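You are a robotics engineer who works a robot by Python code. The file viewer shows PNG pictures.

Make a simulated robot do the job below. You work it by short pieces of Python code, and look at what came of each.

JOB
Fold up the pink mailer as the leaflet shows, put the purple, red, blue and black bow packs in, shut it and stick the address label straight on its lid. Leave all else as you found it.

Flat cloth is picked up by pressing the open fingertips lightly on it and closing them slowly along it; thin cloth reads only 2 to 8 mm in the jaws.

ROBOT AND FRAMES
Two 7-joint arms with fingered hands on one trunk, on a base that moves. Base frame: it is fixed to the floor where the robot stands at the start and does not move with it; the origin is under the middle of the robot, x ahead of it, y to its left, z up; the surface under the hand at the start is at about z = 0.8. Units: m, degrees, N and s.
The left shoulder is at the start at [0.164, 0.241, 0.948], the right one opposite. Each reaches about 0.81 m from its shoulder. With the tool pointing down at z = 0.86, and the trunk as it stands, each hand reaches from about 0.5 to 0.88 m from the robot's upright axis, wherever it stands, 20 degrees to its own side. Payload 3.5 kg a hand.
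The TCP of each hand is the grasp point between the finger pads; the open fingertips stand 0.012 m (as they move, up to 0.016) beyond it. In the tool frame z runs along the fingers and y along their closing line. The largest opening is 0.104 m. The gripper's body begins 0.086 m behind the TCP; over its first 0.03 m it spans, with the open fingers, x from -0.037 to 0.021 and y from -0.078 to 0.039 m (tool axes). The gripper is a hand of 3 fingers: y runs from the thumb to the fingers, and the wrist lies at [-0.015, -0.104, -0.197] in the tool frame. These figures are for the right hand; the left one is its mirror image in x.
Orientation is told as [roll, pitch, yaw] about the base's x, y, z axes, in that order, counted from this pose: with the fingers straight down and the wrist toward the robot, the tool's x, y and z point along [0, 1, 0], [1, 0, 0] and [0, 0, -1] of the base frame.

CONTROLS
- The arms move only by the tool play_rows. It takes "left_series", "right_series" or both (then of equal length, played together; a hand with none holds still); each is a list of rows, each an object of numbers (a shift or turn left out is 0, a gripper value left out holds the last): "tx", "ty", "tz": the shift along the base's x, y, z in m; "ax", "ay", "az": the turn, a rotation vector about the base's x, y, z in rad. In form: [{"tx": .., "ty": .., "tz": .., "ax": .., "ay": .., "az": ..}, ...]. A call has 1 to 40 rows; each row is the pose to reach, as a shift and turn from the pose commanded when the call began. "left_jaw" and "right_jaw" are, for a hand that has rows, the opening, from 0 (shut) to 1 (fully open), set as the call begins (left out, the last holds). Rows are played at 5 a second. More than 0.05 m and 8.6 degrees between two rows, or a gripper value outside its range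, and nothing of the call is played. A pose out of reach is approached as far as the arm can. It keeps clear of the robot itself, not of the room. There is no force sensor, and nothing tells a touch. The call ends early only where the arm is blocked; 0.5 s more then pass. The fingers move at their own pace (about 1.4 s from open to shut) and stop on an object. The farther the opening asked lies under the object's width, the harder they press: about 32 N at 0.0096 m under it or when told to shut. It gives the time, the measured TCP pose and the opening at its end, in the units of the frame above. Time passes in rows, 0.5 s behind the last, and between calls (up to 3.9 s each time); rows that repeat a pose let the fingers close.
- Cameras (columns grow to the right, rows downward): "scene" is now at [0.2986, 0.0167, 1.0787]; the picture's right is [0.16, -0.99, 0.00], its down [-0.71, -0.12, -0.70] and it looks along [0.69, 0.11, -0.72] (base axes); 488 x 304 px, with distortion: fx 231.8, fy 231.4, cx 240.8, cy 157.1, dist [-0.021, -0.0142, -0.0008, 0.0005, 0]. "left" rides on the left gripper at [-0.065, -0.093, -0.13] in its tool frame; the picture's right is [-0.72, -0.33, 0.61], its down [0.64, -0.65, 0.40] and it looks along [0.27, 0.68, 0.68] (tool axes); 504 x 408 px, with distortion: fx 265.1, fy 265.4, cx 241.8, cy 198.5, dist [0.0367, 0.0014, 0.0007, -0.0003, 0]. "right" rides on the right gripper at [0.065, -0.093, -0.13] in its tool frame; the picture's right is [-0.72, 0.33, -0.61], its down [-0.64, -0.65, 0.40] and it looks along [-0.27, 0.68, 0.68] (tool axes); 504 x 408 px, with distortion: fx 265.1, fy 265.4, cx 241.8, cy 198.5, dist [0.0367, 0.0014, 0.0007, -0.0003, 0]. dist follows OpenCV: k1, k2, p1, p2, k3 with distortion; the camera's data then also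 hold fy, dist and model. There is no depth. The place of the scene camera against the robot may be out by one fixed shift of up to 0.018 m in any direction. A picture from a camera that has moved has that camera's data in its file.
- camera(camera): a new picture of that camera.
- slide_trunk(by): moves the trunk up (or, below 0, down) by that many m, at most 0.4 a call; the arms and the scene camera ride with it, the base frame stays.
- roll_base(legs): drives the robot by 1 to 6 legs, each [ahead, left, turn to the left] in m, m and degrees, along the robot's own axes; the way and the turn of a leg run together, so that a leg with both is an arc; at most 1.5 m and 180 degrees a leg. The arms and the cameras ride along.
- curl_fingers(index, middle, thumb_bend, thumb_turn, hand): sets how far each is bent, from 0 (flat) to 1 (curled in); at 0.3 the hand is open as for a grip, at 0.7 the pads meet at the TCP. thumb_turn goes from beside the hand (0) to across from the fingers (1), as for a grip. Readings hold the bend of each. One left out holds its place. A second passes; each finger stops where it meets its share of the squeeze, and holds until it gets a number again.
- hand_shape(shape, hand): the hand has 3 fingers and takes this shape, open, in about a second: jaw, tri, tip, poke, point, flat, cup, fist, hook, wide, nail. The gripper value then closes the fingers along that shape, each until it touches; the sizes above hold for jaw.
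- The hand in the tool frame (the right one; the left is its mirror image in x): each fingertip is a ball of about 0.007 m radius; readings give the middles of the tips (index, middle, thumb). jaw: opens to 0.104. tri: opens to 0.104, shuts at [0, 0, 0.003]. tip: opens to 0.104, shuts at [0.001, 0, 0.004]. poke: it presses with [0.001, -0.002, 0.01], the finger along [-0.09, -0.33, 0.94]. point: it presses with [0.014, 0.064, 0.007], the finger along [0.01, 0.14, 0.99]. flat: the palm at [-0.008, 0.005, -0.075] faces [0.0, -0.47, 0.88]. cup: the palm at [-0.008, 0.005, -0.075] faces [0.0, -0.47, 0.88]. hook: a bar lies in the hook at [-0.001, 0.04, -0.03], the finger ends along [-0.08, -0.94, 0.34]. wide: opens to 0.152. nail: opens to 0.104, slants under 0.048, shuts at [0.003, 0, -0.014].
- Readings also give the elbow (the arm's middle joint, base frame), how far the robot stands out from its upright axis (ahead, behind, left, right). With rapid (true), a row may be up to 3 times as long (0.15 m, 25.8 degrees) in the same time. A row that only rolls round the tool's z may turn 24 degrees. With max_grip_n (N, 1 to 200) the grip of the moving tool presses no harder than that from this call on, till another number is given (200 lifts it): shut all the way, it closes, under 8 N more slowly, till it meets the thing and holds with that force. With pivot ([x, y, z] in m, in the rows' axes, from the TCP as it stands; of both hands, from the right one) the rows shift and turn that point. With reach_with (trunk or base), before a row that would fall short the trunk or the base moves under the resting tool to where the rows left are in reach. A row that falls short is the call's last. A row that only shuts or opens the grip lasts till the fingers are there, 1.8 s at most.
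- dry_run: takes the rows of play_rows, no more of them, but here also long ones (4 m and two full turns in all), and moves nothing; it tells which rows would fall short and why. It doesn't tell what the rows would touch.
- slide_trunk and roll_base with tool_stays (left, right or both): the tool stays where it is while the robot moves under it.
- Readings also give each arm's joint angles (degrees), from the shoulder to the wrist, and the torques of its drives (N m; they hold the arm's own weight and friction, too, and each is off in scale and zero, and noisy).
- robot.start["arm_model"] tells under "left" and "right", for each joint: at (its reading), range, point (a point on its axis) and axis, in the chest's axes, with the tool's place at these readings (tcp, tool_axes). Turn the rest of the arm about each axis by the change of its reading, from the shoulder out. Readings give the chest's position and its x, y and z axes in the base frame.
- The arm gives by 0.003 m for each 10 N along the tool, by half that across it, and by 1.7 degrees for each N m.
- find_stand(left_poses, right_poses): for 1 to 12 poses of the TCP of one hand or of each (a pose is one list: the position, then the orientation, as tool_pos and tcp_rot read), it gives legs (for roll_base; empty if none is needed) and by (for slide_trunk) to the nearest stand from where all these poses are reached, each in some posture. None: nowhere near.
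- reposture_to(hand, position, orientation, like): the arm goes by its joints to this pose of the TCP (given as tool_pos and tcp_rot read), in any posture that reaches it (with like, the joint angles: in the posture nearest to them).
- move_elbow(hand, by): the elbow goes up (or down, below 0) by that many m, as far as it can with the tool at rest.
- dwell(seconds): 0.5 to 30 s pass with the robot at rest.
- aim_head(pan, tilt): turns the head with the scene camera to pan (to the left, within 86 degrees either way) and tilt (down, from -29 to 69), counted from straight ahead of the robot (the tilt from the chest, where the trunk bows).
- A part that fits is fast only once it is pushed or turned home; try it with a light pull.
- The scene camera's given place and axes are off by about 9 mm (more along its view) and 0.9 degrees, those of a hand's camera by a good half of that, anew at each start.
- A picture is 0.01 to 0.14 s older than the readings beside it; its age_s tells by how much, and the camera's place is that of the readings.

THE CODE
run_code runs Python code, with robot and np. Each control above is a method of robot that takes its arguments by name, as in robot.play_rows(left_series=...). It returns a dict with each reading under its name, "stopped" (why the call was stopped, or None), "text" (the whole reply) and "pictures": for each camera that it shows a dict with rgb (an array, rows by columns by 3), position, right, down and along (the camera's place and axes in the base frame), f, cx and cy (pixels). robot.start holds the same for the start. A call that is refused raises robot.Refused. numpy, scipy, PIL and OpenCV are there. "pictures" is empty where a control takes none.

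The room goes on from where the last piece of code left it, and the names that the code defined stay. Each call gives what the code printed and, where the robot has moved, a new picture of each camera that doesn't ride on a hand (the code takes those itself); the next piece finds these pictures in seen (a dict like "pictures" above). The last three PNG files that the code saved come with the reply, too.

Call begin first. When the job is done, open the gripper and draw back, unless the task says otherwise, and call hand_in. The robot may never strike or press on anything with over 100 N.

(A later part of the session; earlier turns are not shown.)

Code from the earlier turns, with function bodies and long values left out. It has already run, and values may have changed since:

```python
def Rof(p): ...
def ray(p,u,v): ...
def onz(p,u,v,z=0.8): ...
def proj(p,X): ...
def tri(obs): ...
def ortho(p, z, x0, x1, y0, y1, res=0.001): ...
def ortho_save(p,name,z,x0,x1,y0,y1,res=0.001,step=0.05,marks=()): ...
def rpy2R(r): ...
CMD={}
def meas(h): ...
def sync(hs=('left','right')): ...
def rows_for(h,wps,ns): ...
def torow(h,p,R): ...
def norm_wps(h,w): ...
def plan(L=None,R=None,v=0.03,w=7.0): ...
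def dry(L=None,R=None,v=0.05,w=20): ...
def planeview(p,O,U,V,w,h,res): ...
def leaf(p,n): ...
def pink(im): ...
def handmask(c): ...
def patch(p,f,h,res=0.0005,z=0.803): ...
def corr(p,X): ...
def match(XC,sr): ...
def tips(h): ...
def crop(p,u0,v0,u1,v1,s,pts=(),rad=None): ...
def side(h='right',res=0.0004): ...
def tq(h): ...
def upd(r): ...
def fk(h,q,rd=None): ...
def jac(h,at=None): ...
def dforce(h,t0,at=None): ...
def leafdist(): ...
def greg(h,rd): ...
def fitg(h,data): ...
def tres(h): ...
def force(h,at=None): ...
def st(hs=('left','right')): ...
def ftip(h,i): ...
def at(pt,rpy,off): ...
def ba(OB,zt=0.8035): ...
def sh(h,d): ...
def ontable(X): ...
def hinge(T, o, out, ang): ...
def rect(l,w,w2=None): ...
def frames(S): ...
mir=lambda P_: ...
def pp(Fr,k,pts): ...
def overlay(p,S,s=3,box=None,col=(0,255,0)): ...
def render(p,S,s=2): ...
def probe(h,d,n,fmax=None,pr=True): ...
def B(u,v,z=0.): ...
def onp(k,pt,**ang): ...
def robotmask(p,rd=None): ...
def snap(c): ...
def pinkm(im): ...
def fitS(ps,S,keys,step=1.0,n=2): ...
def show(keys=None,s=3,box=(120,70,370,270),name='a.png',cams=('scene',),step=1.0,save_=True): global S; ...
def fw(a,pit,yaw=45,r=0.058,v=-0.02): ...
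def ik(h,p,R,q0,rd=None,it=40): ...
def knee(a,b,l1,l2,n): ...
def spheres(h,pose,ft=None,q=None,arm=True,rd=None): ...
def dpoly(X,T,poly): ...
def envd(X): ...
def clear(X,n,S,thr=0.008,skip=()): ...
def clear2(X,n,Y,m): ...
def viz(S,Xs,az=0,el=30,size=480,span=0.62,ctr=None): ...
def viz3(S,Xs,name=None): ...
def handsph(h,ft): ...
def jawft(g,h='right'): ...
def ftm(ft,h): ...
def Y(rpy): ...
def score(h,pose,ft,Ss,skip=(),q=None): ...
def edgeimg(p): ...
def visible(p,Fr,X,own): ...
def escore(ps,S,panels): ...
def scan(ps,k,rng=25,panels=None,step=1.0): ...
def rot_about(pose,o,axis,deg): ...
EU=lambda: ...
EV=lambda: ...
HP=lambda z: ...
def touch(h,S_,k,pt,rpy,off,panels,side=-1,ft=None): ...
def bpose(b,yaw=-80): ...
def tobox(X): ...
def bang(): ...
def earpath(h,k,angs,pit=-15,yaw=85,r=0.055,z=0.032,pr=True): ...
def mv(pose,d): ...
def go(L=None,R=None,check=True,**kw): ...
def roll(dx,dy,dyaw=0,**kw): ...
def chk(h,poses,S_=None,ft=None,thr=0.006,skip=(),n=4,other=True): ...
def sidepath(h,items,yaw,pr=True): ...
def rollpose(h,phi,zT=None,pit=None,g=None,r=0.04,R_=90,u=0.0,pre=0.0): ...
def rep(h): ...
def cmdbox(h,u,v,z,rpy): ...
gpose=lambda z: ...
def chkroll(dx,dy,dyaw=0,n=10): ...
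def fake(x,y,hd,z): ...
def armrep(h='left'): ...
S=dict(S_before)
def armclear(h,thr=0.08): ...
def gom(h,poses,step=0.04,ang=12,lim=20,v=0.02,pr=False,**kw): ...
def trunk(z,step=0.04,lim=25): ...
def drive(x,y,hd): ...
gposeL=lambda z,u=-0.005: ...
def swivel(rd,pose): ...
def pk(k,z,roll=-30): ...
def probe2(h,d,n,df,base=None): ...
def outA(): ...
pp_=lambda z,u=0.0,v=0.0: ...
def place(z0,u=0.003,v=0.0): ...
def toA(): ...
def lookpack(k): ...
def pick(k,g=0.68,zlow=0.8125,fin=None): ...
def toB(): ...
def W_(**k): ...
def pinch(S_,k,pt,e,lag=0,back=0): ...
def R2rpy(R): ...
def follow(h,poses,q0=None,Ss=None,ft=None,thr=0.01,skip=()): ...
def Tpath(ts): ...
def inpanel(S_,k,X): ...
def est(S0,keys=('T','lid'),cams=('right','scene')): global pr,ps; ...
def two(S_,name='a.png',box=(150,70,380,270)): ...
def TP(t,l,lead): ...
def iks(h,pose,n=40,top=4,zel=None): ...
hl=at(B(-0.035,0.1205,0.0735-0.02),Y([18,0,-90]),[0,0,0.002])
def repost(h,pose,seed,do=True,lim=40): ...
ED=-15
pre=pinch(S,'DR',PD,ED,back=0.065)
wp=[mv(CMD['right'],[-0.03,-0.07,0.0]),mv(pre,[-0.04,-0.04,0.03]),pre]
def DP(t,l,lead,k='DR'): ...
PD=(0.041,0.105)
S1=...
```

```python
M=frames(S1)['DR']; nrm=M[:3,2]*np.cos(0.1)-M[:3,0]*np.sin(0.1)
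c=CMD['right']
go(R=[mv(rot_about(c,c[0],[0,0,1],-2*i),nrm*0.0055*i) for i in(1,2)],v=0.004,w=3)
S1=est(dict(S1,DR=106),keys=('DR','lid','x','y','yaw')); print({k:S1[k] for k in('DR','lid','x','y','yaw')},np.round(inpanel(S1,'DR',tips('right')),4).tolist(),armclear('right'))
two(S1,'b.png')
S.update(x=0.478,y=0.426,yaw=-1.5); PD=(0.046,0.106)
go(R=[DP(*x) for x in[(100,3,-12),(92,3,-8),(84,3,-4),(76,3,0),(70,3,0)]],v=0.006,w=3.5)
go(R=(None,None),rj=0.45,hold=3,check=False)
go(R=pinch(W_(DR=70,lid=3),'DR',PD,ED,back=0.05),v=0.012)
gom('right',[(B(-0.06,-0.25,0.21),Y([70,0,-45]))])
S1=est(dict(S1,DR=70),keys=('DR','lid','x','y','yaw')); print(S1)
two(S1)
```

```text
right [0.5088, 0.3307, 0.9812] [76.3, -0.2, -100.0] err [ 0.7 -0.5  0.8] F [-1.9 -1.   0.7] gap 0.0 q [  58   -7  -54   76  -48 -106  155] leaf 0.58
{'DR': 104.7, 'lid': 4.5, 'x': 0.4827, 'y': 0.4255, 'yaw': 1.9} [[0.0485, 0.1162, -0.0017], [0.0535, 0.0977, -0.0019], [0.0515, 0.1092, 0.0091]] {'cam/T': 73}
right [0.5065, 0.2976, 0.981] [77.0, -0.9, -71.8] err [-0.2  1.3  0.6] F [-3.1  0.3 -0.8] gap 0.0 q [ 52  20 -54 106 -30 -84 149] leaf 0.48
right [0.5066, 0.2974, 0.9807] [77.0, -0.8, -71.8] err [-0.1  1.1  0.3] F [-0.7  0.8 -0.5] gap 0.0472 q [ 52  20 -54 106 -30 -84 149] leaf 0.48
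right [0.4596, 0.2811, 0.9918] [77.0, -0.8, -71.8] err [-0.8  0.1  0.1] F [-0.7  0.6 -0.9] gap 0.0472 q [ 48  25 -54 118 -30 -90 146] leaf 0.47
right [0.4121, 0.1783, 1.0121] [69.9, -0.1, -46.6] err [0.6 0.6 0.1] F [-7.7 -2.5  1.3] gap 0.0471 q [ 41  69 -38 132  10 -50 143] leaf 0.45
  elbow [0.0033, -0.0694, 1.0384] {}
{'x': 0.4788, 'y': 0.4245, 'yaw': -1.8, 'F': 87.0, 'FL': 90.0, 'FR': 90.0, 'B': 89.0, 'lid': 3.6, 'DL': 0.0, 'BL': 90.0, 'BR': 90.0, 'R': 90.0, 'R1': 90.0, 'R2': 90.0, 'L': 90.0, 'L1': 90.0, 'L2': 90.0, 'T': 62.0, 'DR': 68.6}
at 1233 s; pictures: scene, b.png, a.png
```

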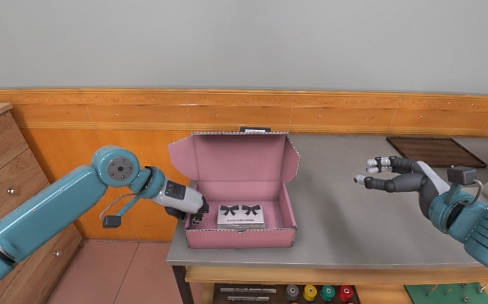

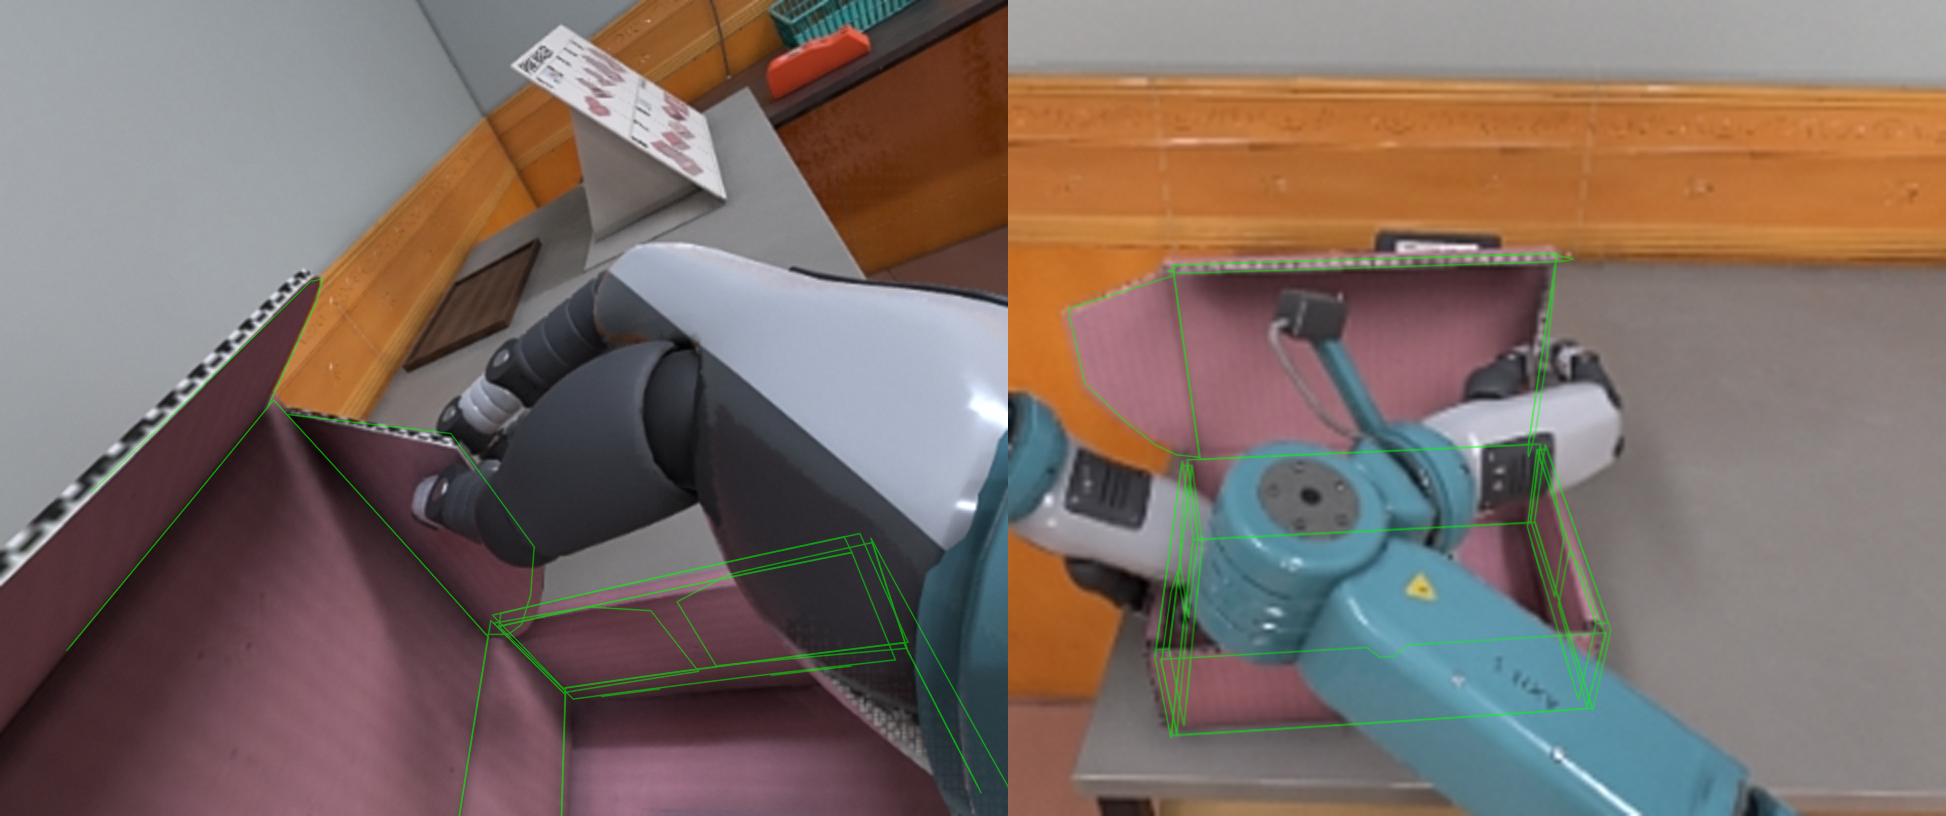

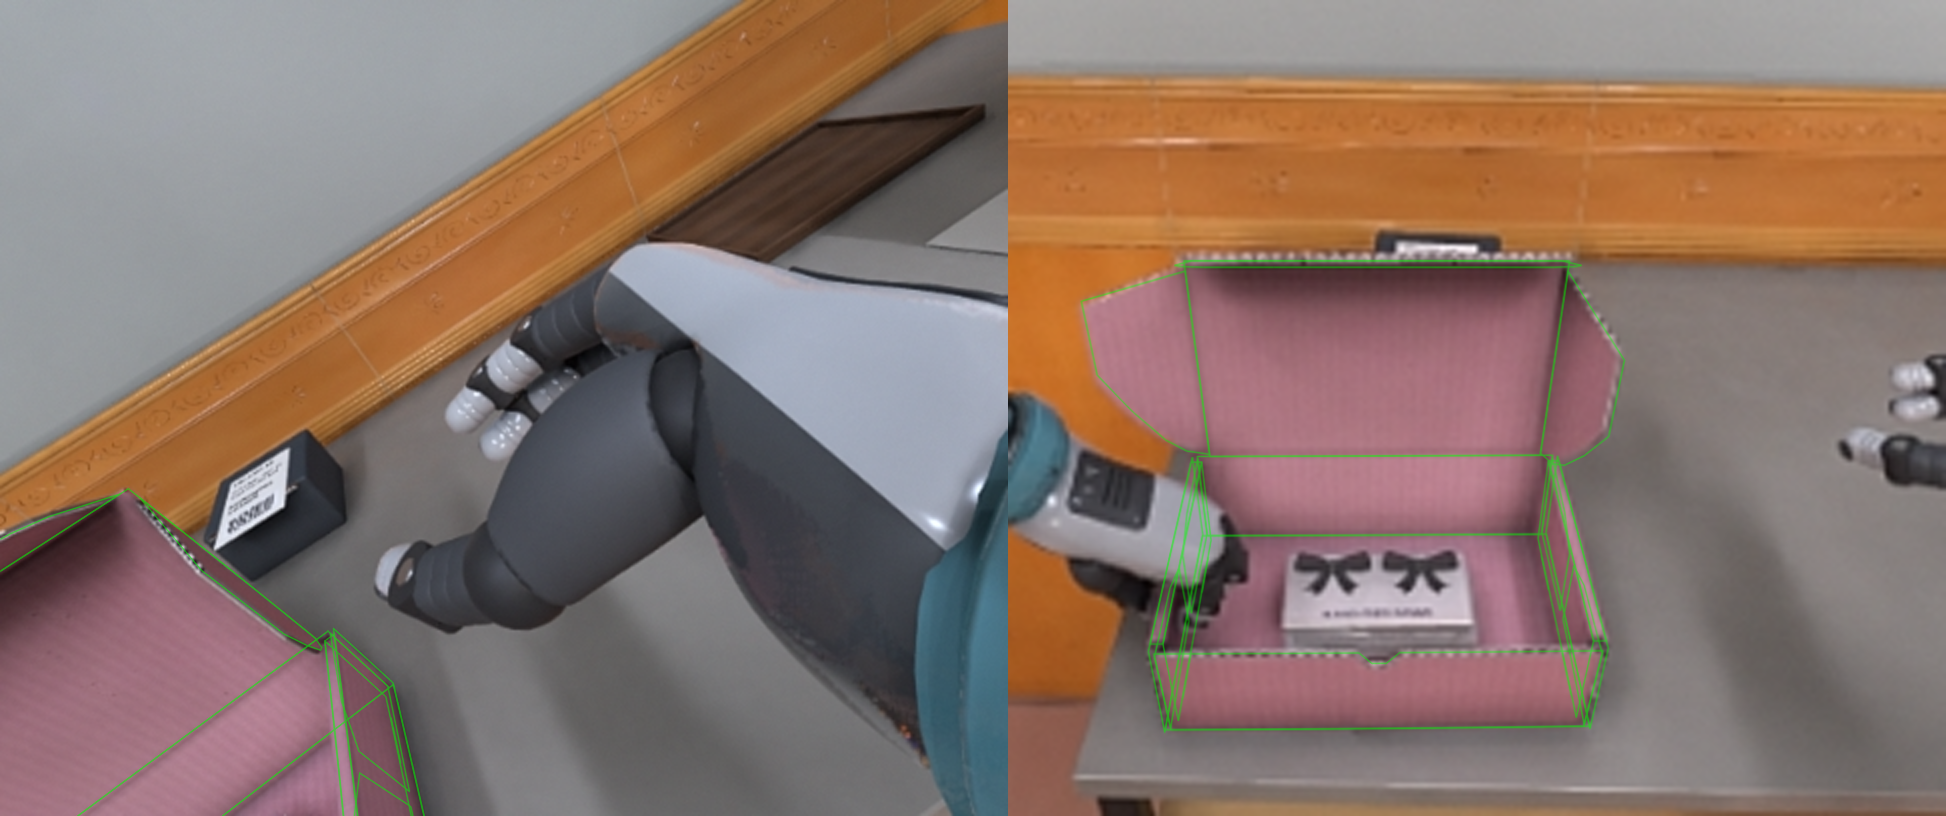

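```python
S=dict(S1)
hr=at(B(-0.04,-0.1205,0.0735-0.02),Y([-28,0,90]),[0,0,0.002])
for o in iks('right',hr): print('  ',o)
follow('right',[(B(-0.12,-0.22,0.2),rpy2R(Y([20,0,0]))),(B(-0.11,-0.2,0.19),rpy2R(Y([-10,0,50]))),mv(hr,[-0.05,-0.02,0.09]),mv(hr,[-0.02,0,0.045]),hr],ft=jawft(0.35),thr=0.03,skip=('R','R1','R2','FR'))
print(dry(R=[(B(-0.12,-0.22,0.2),Y([20,0,0])),(B(-0.11,-0.2,0.19),Y([-10,0,50])),mv(hr,[-0.05,-0.02,0.09]),hr],v=0.15,w=25)[:300])
PD=(0.046,0.105)
for o in iks('left',DP(0,3,0,'DL')): print('  ',o)
for o in iks('left',DP(110,3,-14,'DL')): print('  ',o)
```

```text
(47, [83, 44, -83, 97, 83, -41, -51], [0.15, 0.01, 1.07])
   (47, [70, 41, -65, 97, 76, -51, -53], [0.14, 0.02, 1.02])
   (47, [64, 38, -56, 97, -107, 57, 125], [0.14, 0.03, 1.0])
   (47, [63, 38, -55, 97, 72, -58, -55], [0.14, 0.03, 1.0])
[0.352 0.208 1.002] [20.   0.  -1.8] q [ 67  60 -39 124  68 -79  59] e0.0 {}
[0.363 0.228 0.992] [-10.    0.   48.2] q [ 73  51 -45 118  72 -82   2] e0.3 {}
[0.384 0.285 0.947] [-28.    0.   88.2] q [ 69  47 -51 113  78 -66 -45] e0.0 {}
[0.414 0.305 0.902] [-28.    0.   88.2] q [ 67  41 -55 105  74 -61 -49] e0.1 {'idxtip/F': 19}
[0.434 0.305 0.857] [-28.    0.   88.2] q [ 65  39 -58  97  73 -56 -55] e0.1 {'idxtip/F': 12, 'idx/F': 10}
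every row is in reach
   (54, [61, 31, -30, 63, 107, -47, 15], [0.19, 0.82, 0.98])
   (54, [61, 31, -30, 63, 107, -47, 15], [0.19, 0.82, 0.98])
   (53, [60, 30, -30, 63, 107, -47, 15], [0.19, 0.82, 0.98])
   (52, [59, 29, -25, 63, 102, -49, 16], [0.19, 0.81, 0.98])
   (15, [51, -8, -46, 80, -58, -100, 150], [0.16, 0.61, 0.92])
   (14, [52, -8, -46, 80, -57, -101, 151], [0.16, 0.61, 0.93])
   (14, [52, -8, -47, 80, -56, -101, 151], [0.17, 0.62, 0.93])
   (12, [49, -11, -42, 80, -62, -97, 149], [0.15, 0.6, 0.92])
at 1233 s; pictures: scene
```

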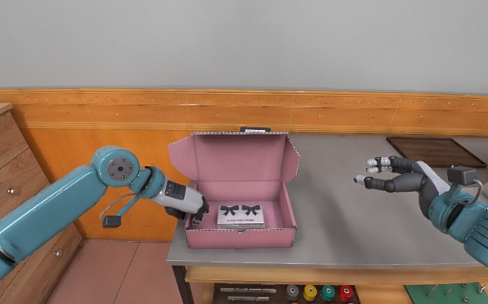

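```python
go(L=(None,None),lj=0.4,hold=3,check=False)
gom('left',[mv(hl,[-0.01,0.003,0.06]),(B(-0.09,0.24,0.18),Y([10,0,-70]))],lim=10)
gom('right',[(B(-0.12,-0.22,0.2),Y([20,0,0])),(B(-0.11,-0.2,0.19),Y([-10,0,50])),mv(hr,[-0.05,-0.02,0.09]),mv(hr,[-0.02,0,0.045])],rj=0.35,lim=10)
S1=est(S,keys=('x','y','yaw')); print(S1); two(S1,'b.png')
hr=at(B(-0.037,-0.1205,0.0735-0.02),Y([-28,0,90]),[0,0,0.002])
gom('right',[hr],lim=8)
go(R=(None,None),rj=0.0,max_grip_n=25,hold=4,check=False)
go(R=sh('right',[0,0,-0.002]),check=False)
pre=pinch(S,'DL',(PD[0],-PD[1]),-ED,back=0.065)
wp=[(B(-0.04,0.28,0.2),Y([-35,0,-30])),mv(pre,[-0.02,0.02,0.01]),pre]
follow('left',[(w[0],rpy2R(w[1]) if np.shape(w[1])==(3,) else w[1]) for w in wp],ft=jawft(0.45,'left'),thr=0.03)
gom('left',wp,lj=0.45)
gom('left',[pinch(S,'DL',(PD[0],-PD[1]),-ED,back=0.025)])
S1=est(S,keys=('x','y','yaw','lid','DL'),cams=('left','scene')); two(S1); print(S1)
```

```text
left [0.4436, 0.5417, 0.8568] [17.9, -0.2, -92.6] err [-1.1 -1.6  1.4] F [-0.4  0.1  0.4] gap 0.0411 q [ 65  34 -52  89  78 -67 -56] 
left [0.3945, 0.6675, 0.9819] [9.9, 0.1, -71.7] err [-1.9  0.3 -0.1] F [ 0.1 -0.3 -0.2] gap 0.0411 q [ 69  54 -39 106  87 -81 -30] 
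  elbow [0.1454, 0.9102, 1.0526] {}
right [0.4137, 0.3064, 0.9012] [-28.0, -0.2, 88.2] err [-0.4  1.1 -1.1] F [-0.6 -0.3  0.1] gap 0.0347 q [ 73  44 -64 104  77 -56 -47] leaf 0.42
  elbow [0.1378, 0.0068, 1.0405] {}
{'x': 0.4752, 'y': 0.4243, 'yaw': -1.8, 'F': 87.0, 'FL': 90.0, 'FR': 90.0, 'B': 89.0, 'lid': 3.6, 'DL': 0.0, 'BL': 90.0, 'BR': 90.0, 'R': 90.0, 'R1': 90.0, 'R2': 90.0, 'L': 90.0, 'L1': 90.0, 'L2': 90.0, 'T': 62.0, 'DR': 68.6}
right [0.4378, 0.3061, 0.8562] [-28.0, -0.3, 88.2] err [ 0.7  0.8 -1.1] F [-0.4 -0.2  0.2] gap 0.0347 q [ 70  40 -65  95  77 -51 -55] leaf 0.42
  elbow [0.144, 0.0222, 1.0176] {}
right [0.4374, 0.3057, 0.8562] [-27.9, -0.3, 88.0] err [ 0.3  0.4 -1.1] F [-0.6 -0.3  0.7] gap 0.0017 q [ 70  40 -65  96  77 -51 -54] leaf 0.42
right [0.4377, 0.3059, 0.856] [-28.0, -0.4, 88.3] err [0.6 0.6 0.7] F [-2.3 -1.   4. ] gap 0.0017 q [ 70  40 -65  95  77 -51 -55] leaf 0.42
[0.448 0.706 1.002] [-35.    0.  -31.8] q [ 73  50 -37  73 102 -83  -2] e0.1 {}
[0.541 0.665 1.008] [-75.   -2.6  -1.8] q [ 62  43 -34  64 121 -51  10] e0.1 {}
[0.561 0.645 0.998] [-75.   -2.6  -1.8] q [ 65  38 -35  57 120 -51   8] e0.0 {}
left [0.561, 0.6444, 0.9977] [-75.1, -2.8, -1.6] err [-0.  -0.8 -0. ] F [-0.1 -0.5  0. ] gap 0.0465 q [ 62  34 -25  58 110 -55  11] 
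  elbow [0.1849, 0.8355, 0.9944] {}
left [0.5598, 0.6068, 0.9878] [-75.0, -2.6, -1.6] err [-0.5  0.2  0.4] F [-0.1  0.1 -0.4] gap 0.0465 q [ 61  33 -29  62 109 -49  13] 
  elbow [0.1841, 0.8267, 0.9857] {}
{'x': 0.4766, 'y': 0.4281, 'yaw': -2.0, 'F': 87.0, 'FL': 90.0, 'FR': 90.0, 'B': 89.0, 'lid': 2.4, 'DL': 7.3, 'BL': 90.0, 'BR': 90.0, 'R': 90.0, 'R1': 90.0, 'R2': 90.0, 'L': 90.0, 'L1': 90.0, 'L2': 90.0, 'T': 62.0, 'DR': 68.6}
at 1270 s; pictures: scene, b.png, a.png
```

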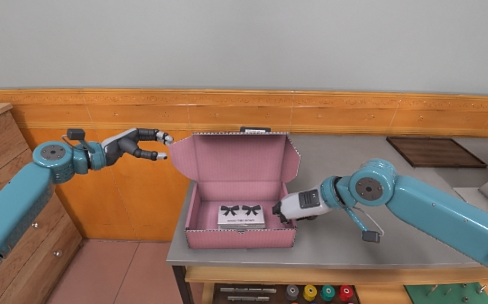

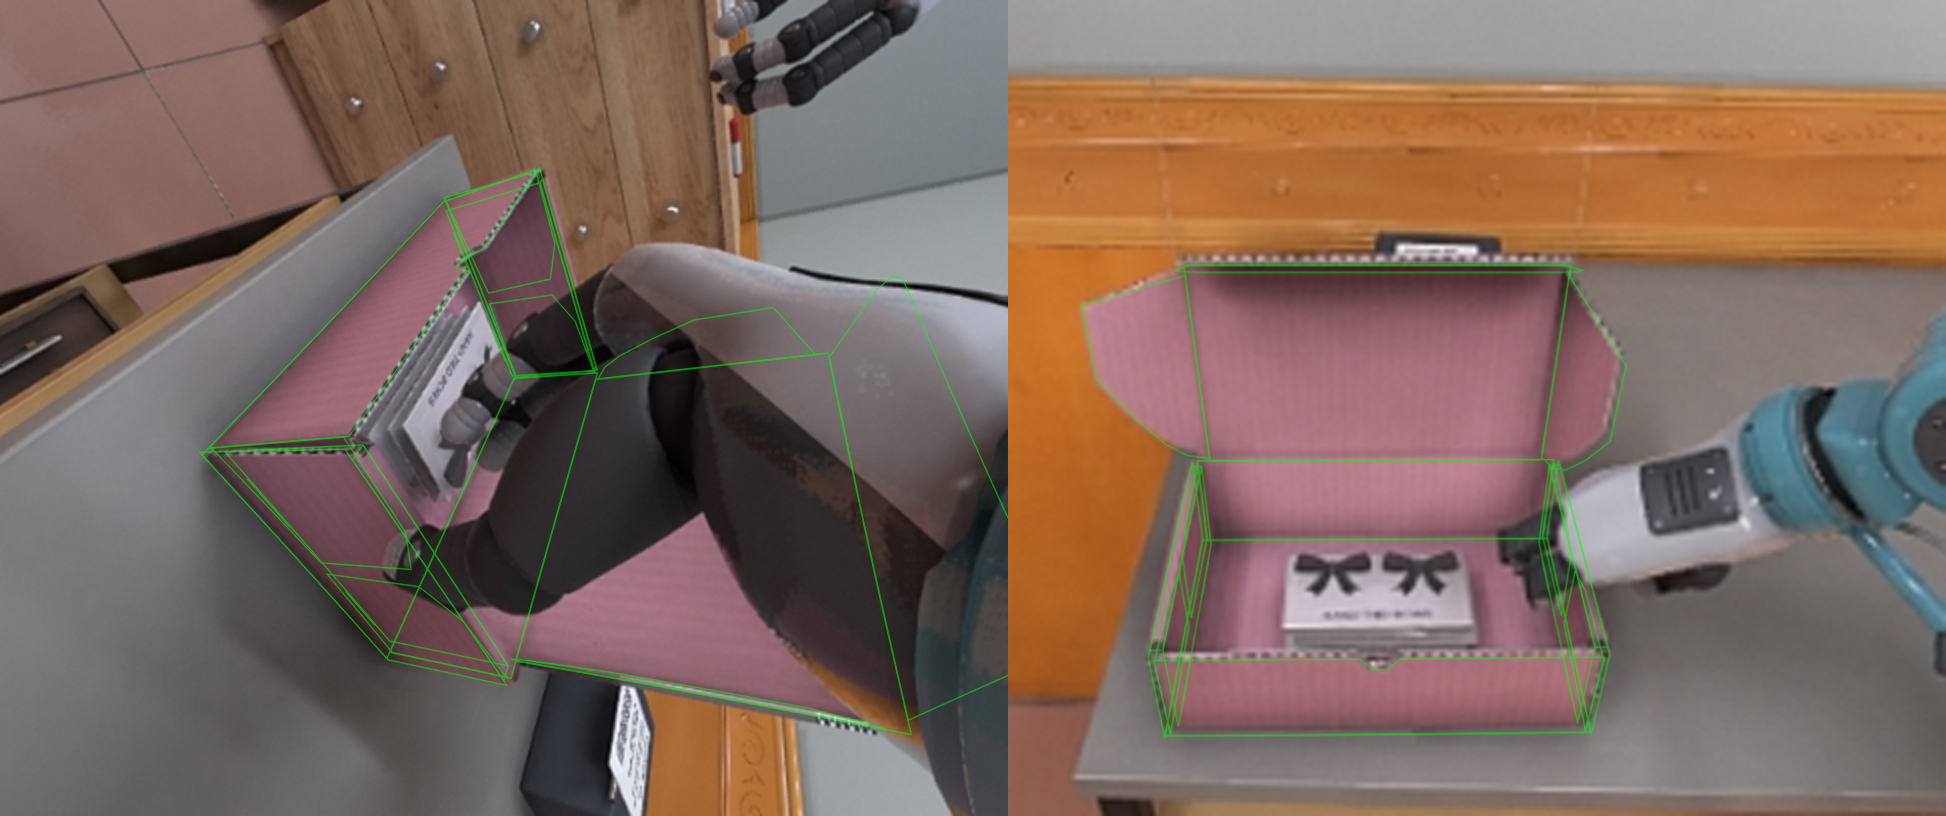

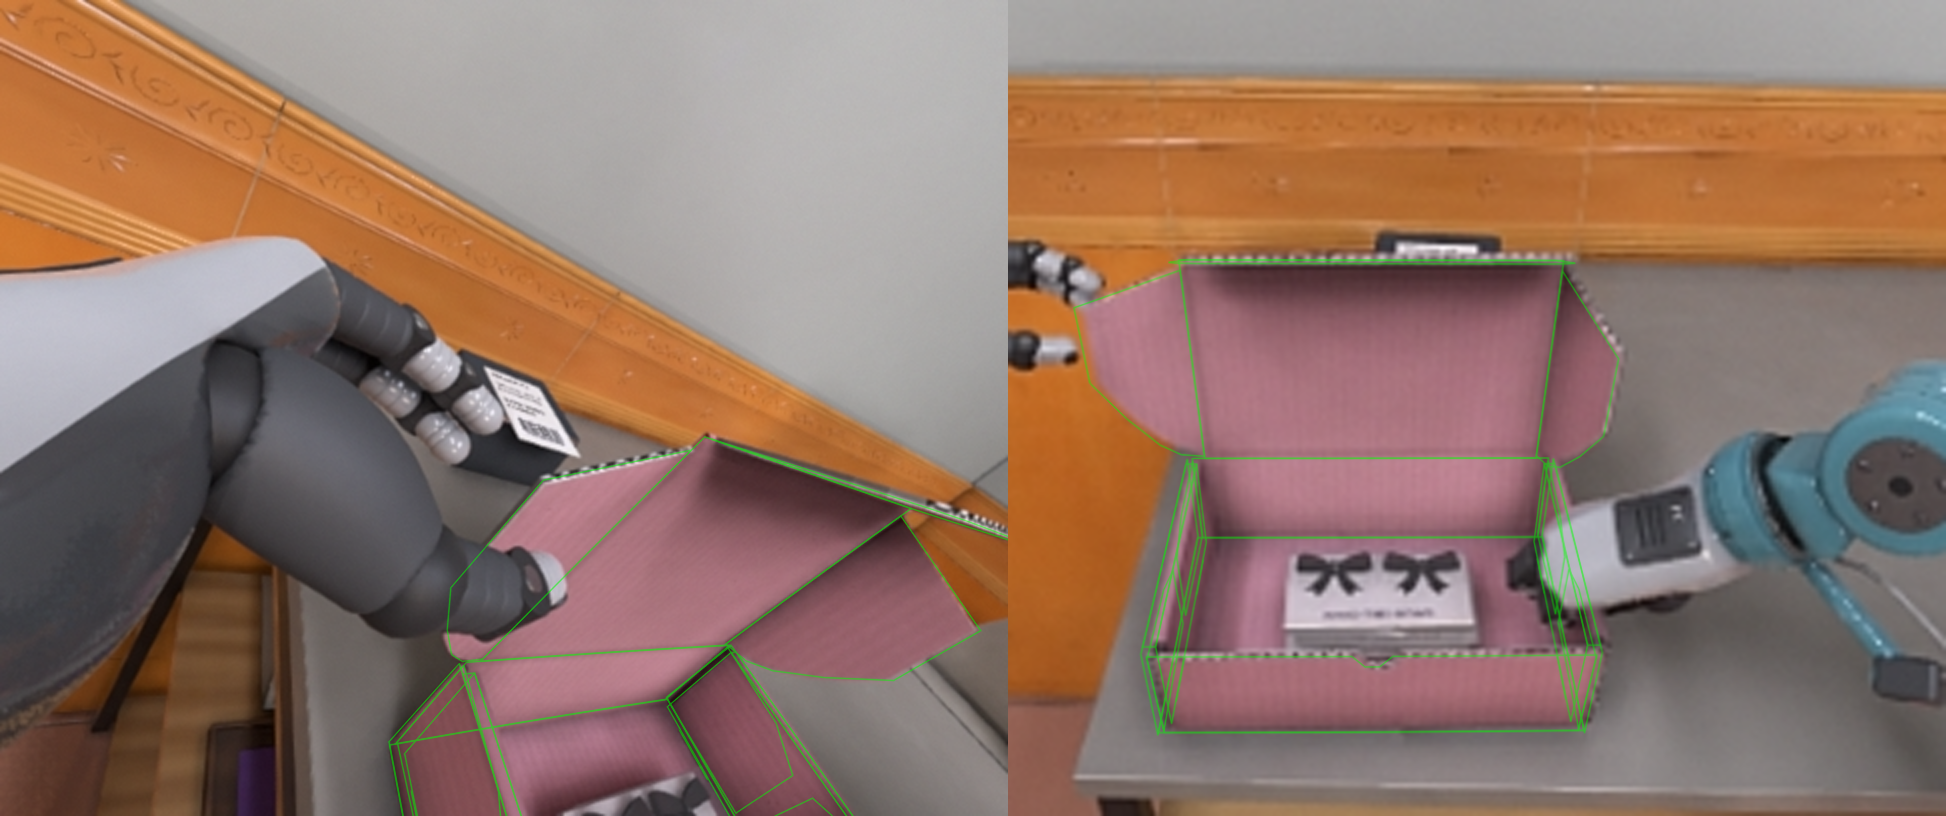

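```python
S.update(x=0.477,y=0.4255,yaw=-1.9,lid=3)
print(dry(L=[DP(*x,'DL') for x in[(0,3,0),(24,7,12),(45,7,10),(77,4,-3),(106,2,-14),(116,2,-20)]],v=0.15,w=25)[:300])
go(L=DP(0,3,0,'DL'),v=0.01)
go(L=(None,None),lj=0.0,max_grip_n=30,hold=4,check=False)
S1=dict(S)
for i,seg in enumerate(([(8,5,6),(16,6,10),(24,7,12)],[(31,7,12),(38,7,11),(45,7,10)],[(53,6,7),(61,5,3),(69,4,0),(77,4,-3)])):
    if i==2: PD=(0.043,0.105)
    go(L=[DP(*x,'DL') for x in seg],v=0.006,w=3.5); st(['right'])
    S1=est(dict(S1,DL=seg[-1][0]-4,lid=seg[-1][1]),keys=('DL','lid','x','y','yaw'),cams=('left','scene')); print({k:S1[k] for k in('DL','lid','x','y','yaw')},np.round(inpanel(S1,'DL',tips('left')),4).tolist(),armclear('left'))
two(S1)
```

```text
every row is in reach
left [0.5598, 0.5835, 0.9808] [-75.0, -2.1, -2.1] err [ 0.4  0.2 -0.1] F [ 0.2 -0.6 -0.2] gap 0.0465 q [ 60  31 -30  63 108 -47  15] 
left [0.5601, 0.5833, 0.9811] [-75.1, -2.0, -1.9] err [0.7 0.  0.2] F [ 1.6 -1.3  1.8] gap 0.0 q [ 60  31 -30  63 107 -47  15] 
left [0.5304, 0.5811, 0.9785] [-78.5, -5.0, 34.3] err [-1.8  1.3  0.1] F [-1.4  2.7  0.9] gap 0.0 q [ 33  21 -16 105  15 -36  92] 
right [0.438, 0.3059, 0.856] [-28.0, -0.3, 88.2] err [0.9 0.6 0.7] F [-0.3 -1.2  3.4] gap 0.0012 q [ 70  40 -65  96  77 -51 -54] leaf 0.42
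{'DL': 23.7, 'lid': 8.3, 'x': 0.4776, 'y': 0.4255, 'yaw': -0.3} [[0.0409, -0.1108, -0.007], [0.0438, -0.096, -0.0076], [0.0422, -0.1057, 0.0039]] {}
left [0.517, 0.5707, 0.9787] [-80.1, -3.5, 53.4] err [-0.7  0.3  1.8] F [-4.7  3.8  1.1] gap 0.0 q [ 27   3 -16 111 -24 -46 108] 
right [0.4379, 0.3056, 0.856] [-28.0, -0.3, 88.2] err [0.8 0.3 0.7] F [-1.  -2.   3.9] gap 0.0012 q [ 70  40 -65  96  77 -52 -54] leaf 0.42
{'DL': 44.1, 'lid': 8.5, 'x': 0.4778, 'y': 0.4247, 'yaw': -0.1} [[0.0384, -0.1128, -0.0068], [0.0433, -0.0974, -0.0077], [0.0401, -0.1077, 0.004]] {}
left [0.5118, 0.5489, 0.98] [-78.2, -0.9, 72.3] err [-0.8  1.8  1.4] F [0.4 3.5 1.2] gap 0.0 q [ 33  -4 -29 104 -53 -69 129] 
right [0.4383, 0.3045, 0.8563] [-28.0, -0.1, 88.0] err [ 1.2 -0.8  1. ] F [-0.6 -3.5  3.5] gap 0.0013 q [ 70  40 -65  96  76 -51 -54] leaf 0.42
{'DL': 73.5, 'lid': 5.3, 'x': 0.4791, 'y': 0.4228, 'yaw': -3.7} [[0.0451, -0.1135, -0.004], [0.0499, -0.0982, -0.0056], [0.048, -0.1082, 0.0065]] {}
at 1280 s; pictures: scene, a.png
```

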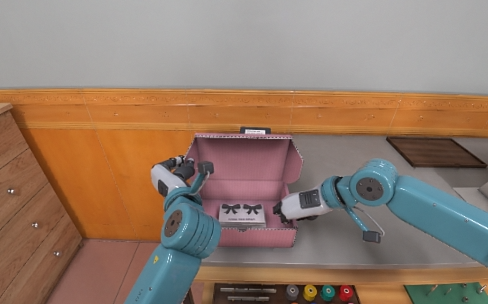

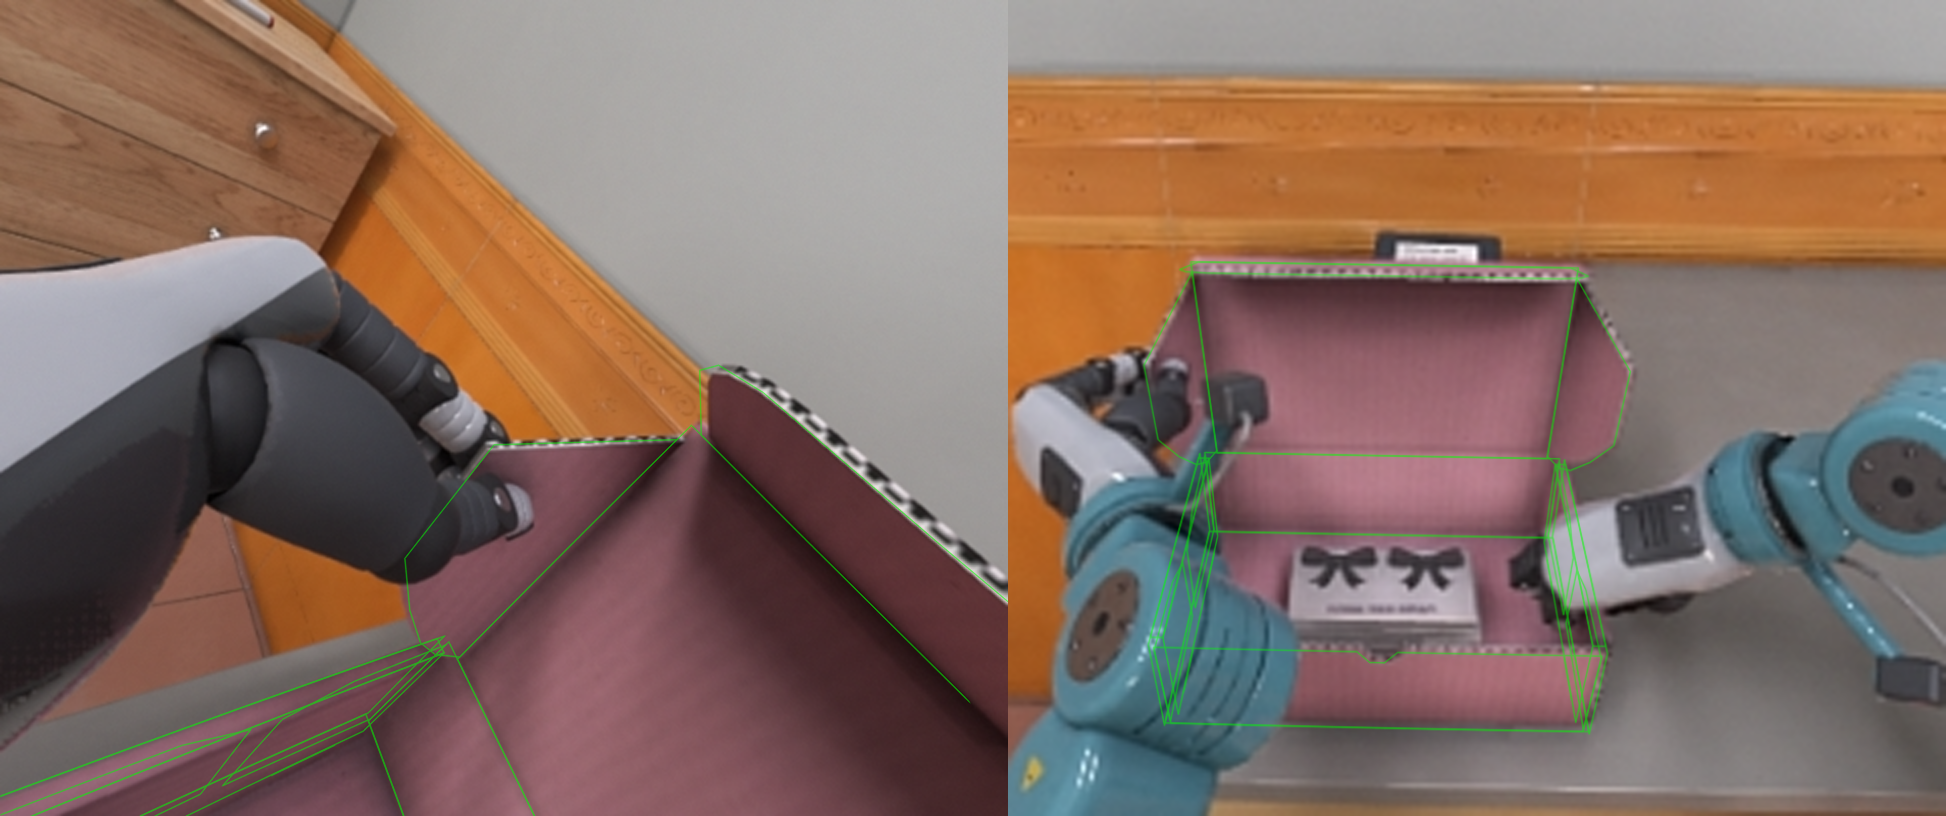

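```python
S.update(x=0.480,y=0.4225,yaw=-4.5); PD=(0.047,0.107)
seg=[(83,4,-5),(91,4,-9),(98,3,-12),(103,3,-14)]
chk('left',[DP(*x,'DL') for x in seg],S_=W_(DL=105,lid=3),thr=0.03,skip=('DL',))
go(L=[DP(*x,'DL') for x in seg],v=0.006,w=3.5)
for it in range(3):
    S1=est(dict(S1,DL=max(S1['DL'],98)),keys=('DL','lid','x','y','yaw'),cams=('left','scene')); print({k:S1[k] for k in('DL','lid','x','y','yaw')},np.round(inpanel(S1,'DL',tips('left')),4).tolist(),armclear('left'))
    if S1['DL']>=103.5: break
    M=frames(S1)['DL']; c=CMD['left']
    go(L=mv(rot_about(c,c[0],[0,0,1],2),M[:3,2]*min(0.007,0.0012*(106-S1['DL']))),v=0.004,w=3)
two(S1,'b.png')
S.update(x=0.479,y=0.423,yaw=-3.5)
go(L=[DP(*x,'DL') for x in[(100,3,-12),(92,3,-8),(84,3,-4),(76,3,0),(70,3,0)]],v=0.006,w=3.5)
go(L=(None,None),lj=0.45,hold=3,check=False)
go(L=pinch(W_(DL=70,lid=3),'DL',(PD[0],-PD[1]),-ED,back=0.05),v=0.012)
S['DL']=69
gom('left',[(B(-0.06,0.25,0.21),Y([-70,0,45]))])
S1=est(S,keys=('DL','DR','lid','x','y','yaw'),cams=('left','scene')); print(S1)
two(S1)
```

```text
left clear {} arms (98, 'wrist', 'palm')
left [0.5147, 0.5236, 0.982] [-77.4, -0.1, 84.8] err [-2.5  1.8  0.7] F [0.7 4.6 2. ] gap 0.0 q [ 45  -6 -41  90 -58 -89 143] 
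{'DL': 95.3, 'lid': 3.9, 'x': 0.4821, 'y': 0.4252, 'yaw': -7.8} [[0.0513, -0.1146, 0.003], [0.0559, -0.0988, 0.0024], [0.0553, -0.1086, 0.0147]] {}
left [0.5149, 0.5169, 0.9817] [-77.2, -0.2, 86.9] err [-2.   2.   0.4] F [3.3 5.1 1.4] gap 0.0 q [ 47  -6 -43  87 -58 -92 145] 
{'DL': 99.2, 'lid': 4.5, 'x': 0.48, 'y': 0.4261, 'yaw': -10.4} [[0.0524, -0.1149, 0.0053], [0.0572, -0.0992, 0.0047], [0.0563, -0.1089, 0.017]] {}
left [0.5166, 0.5098, 0.9837] [-77.6, 0.3, 89.2] err [-0.2  1.9  2.3] F [0.7 5.6 2.6] gap 0.0 q [ 51  -6 -47  83 -55 -97 149] 
{'DL': 104.1, 'lid': 5.1, 'x': 0.4779, 'y': 0.4278, 'yaw': -12.0} [[0.0506, -0.1172, 0.0086], [0.057, -0.101, 0.0078], [0.0547, -0.1113, 0.0202]] {}
left [0.5174, 0.5489, 0.9814] [-76.9, -0.4, 66.7] err [-0.5 -1.2  0.1] F [-2.2  0.8 -0.7] gap 0.0 q [ 45  16 -45 107 -34 -80 141] 
left [0.5174, 0.5486, 0.9814] [-77.0, -0.4, 66.5] err [-0.5 -1.5  0.1] F [-0.9 -0.2 -0.1] gap 0.0454 q [ 45  16 -45 107 -34 -80 141] 
left [0.4722, 0.5701, 0.9916] [-77.1, -0.4, 66.7] err [-1.   0.7 -1.1] F [-1.2 -0.2 -0.2] gap 0.0454 q [ 40  20 -44 120 -34 -85 138] 
left [0.4333, 0.6742, 1.0119] [-70.3, 0.0, 41.6] err [-1.1 -2.  -0.1] F [-1.7  0.7  0.4] gap 0.0454 q [ 28  62 -22 133  13 -52 133] 
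  elbow [0.0392, 0.946, 1.0014] {}
{'x': 0.4811, 'y': 0.4265, 'yaw': -2.9, 'F': 87.0, 'FL': 90.0, 'FR': 90.0, 'B': 89.0, 'lid': 3.7, 'DL': 74.6, 'BL': 90.0, 'BR': 90.0, 'R': 90.0, 'R1': 90.0, 'R2': 90.0, 'L': 90.0, 'L1': 90.0, 'L2': 90.0, 'T': 62.0, 'DR': 64.1}
at 1293 s; pictures: scene, b.png, a.png
```

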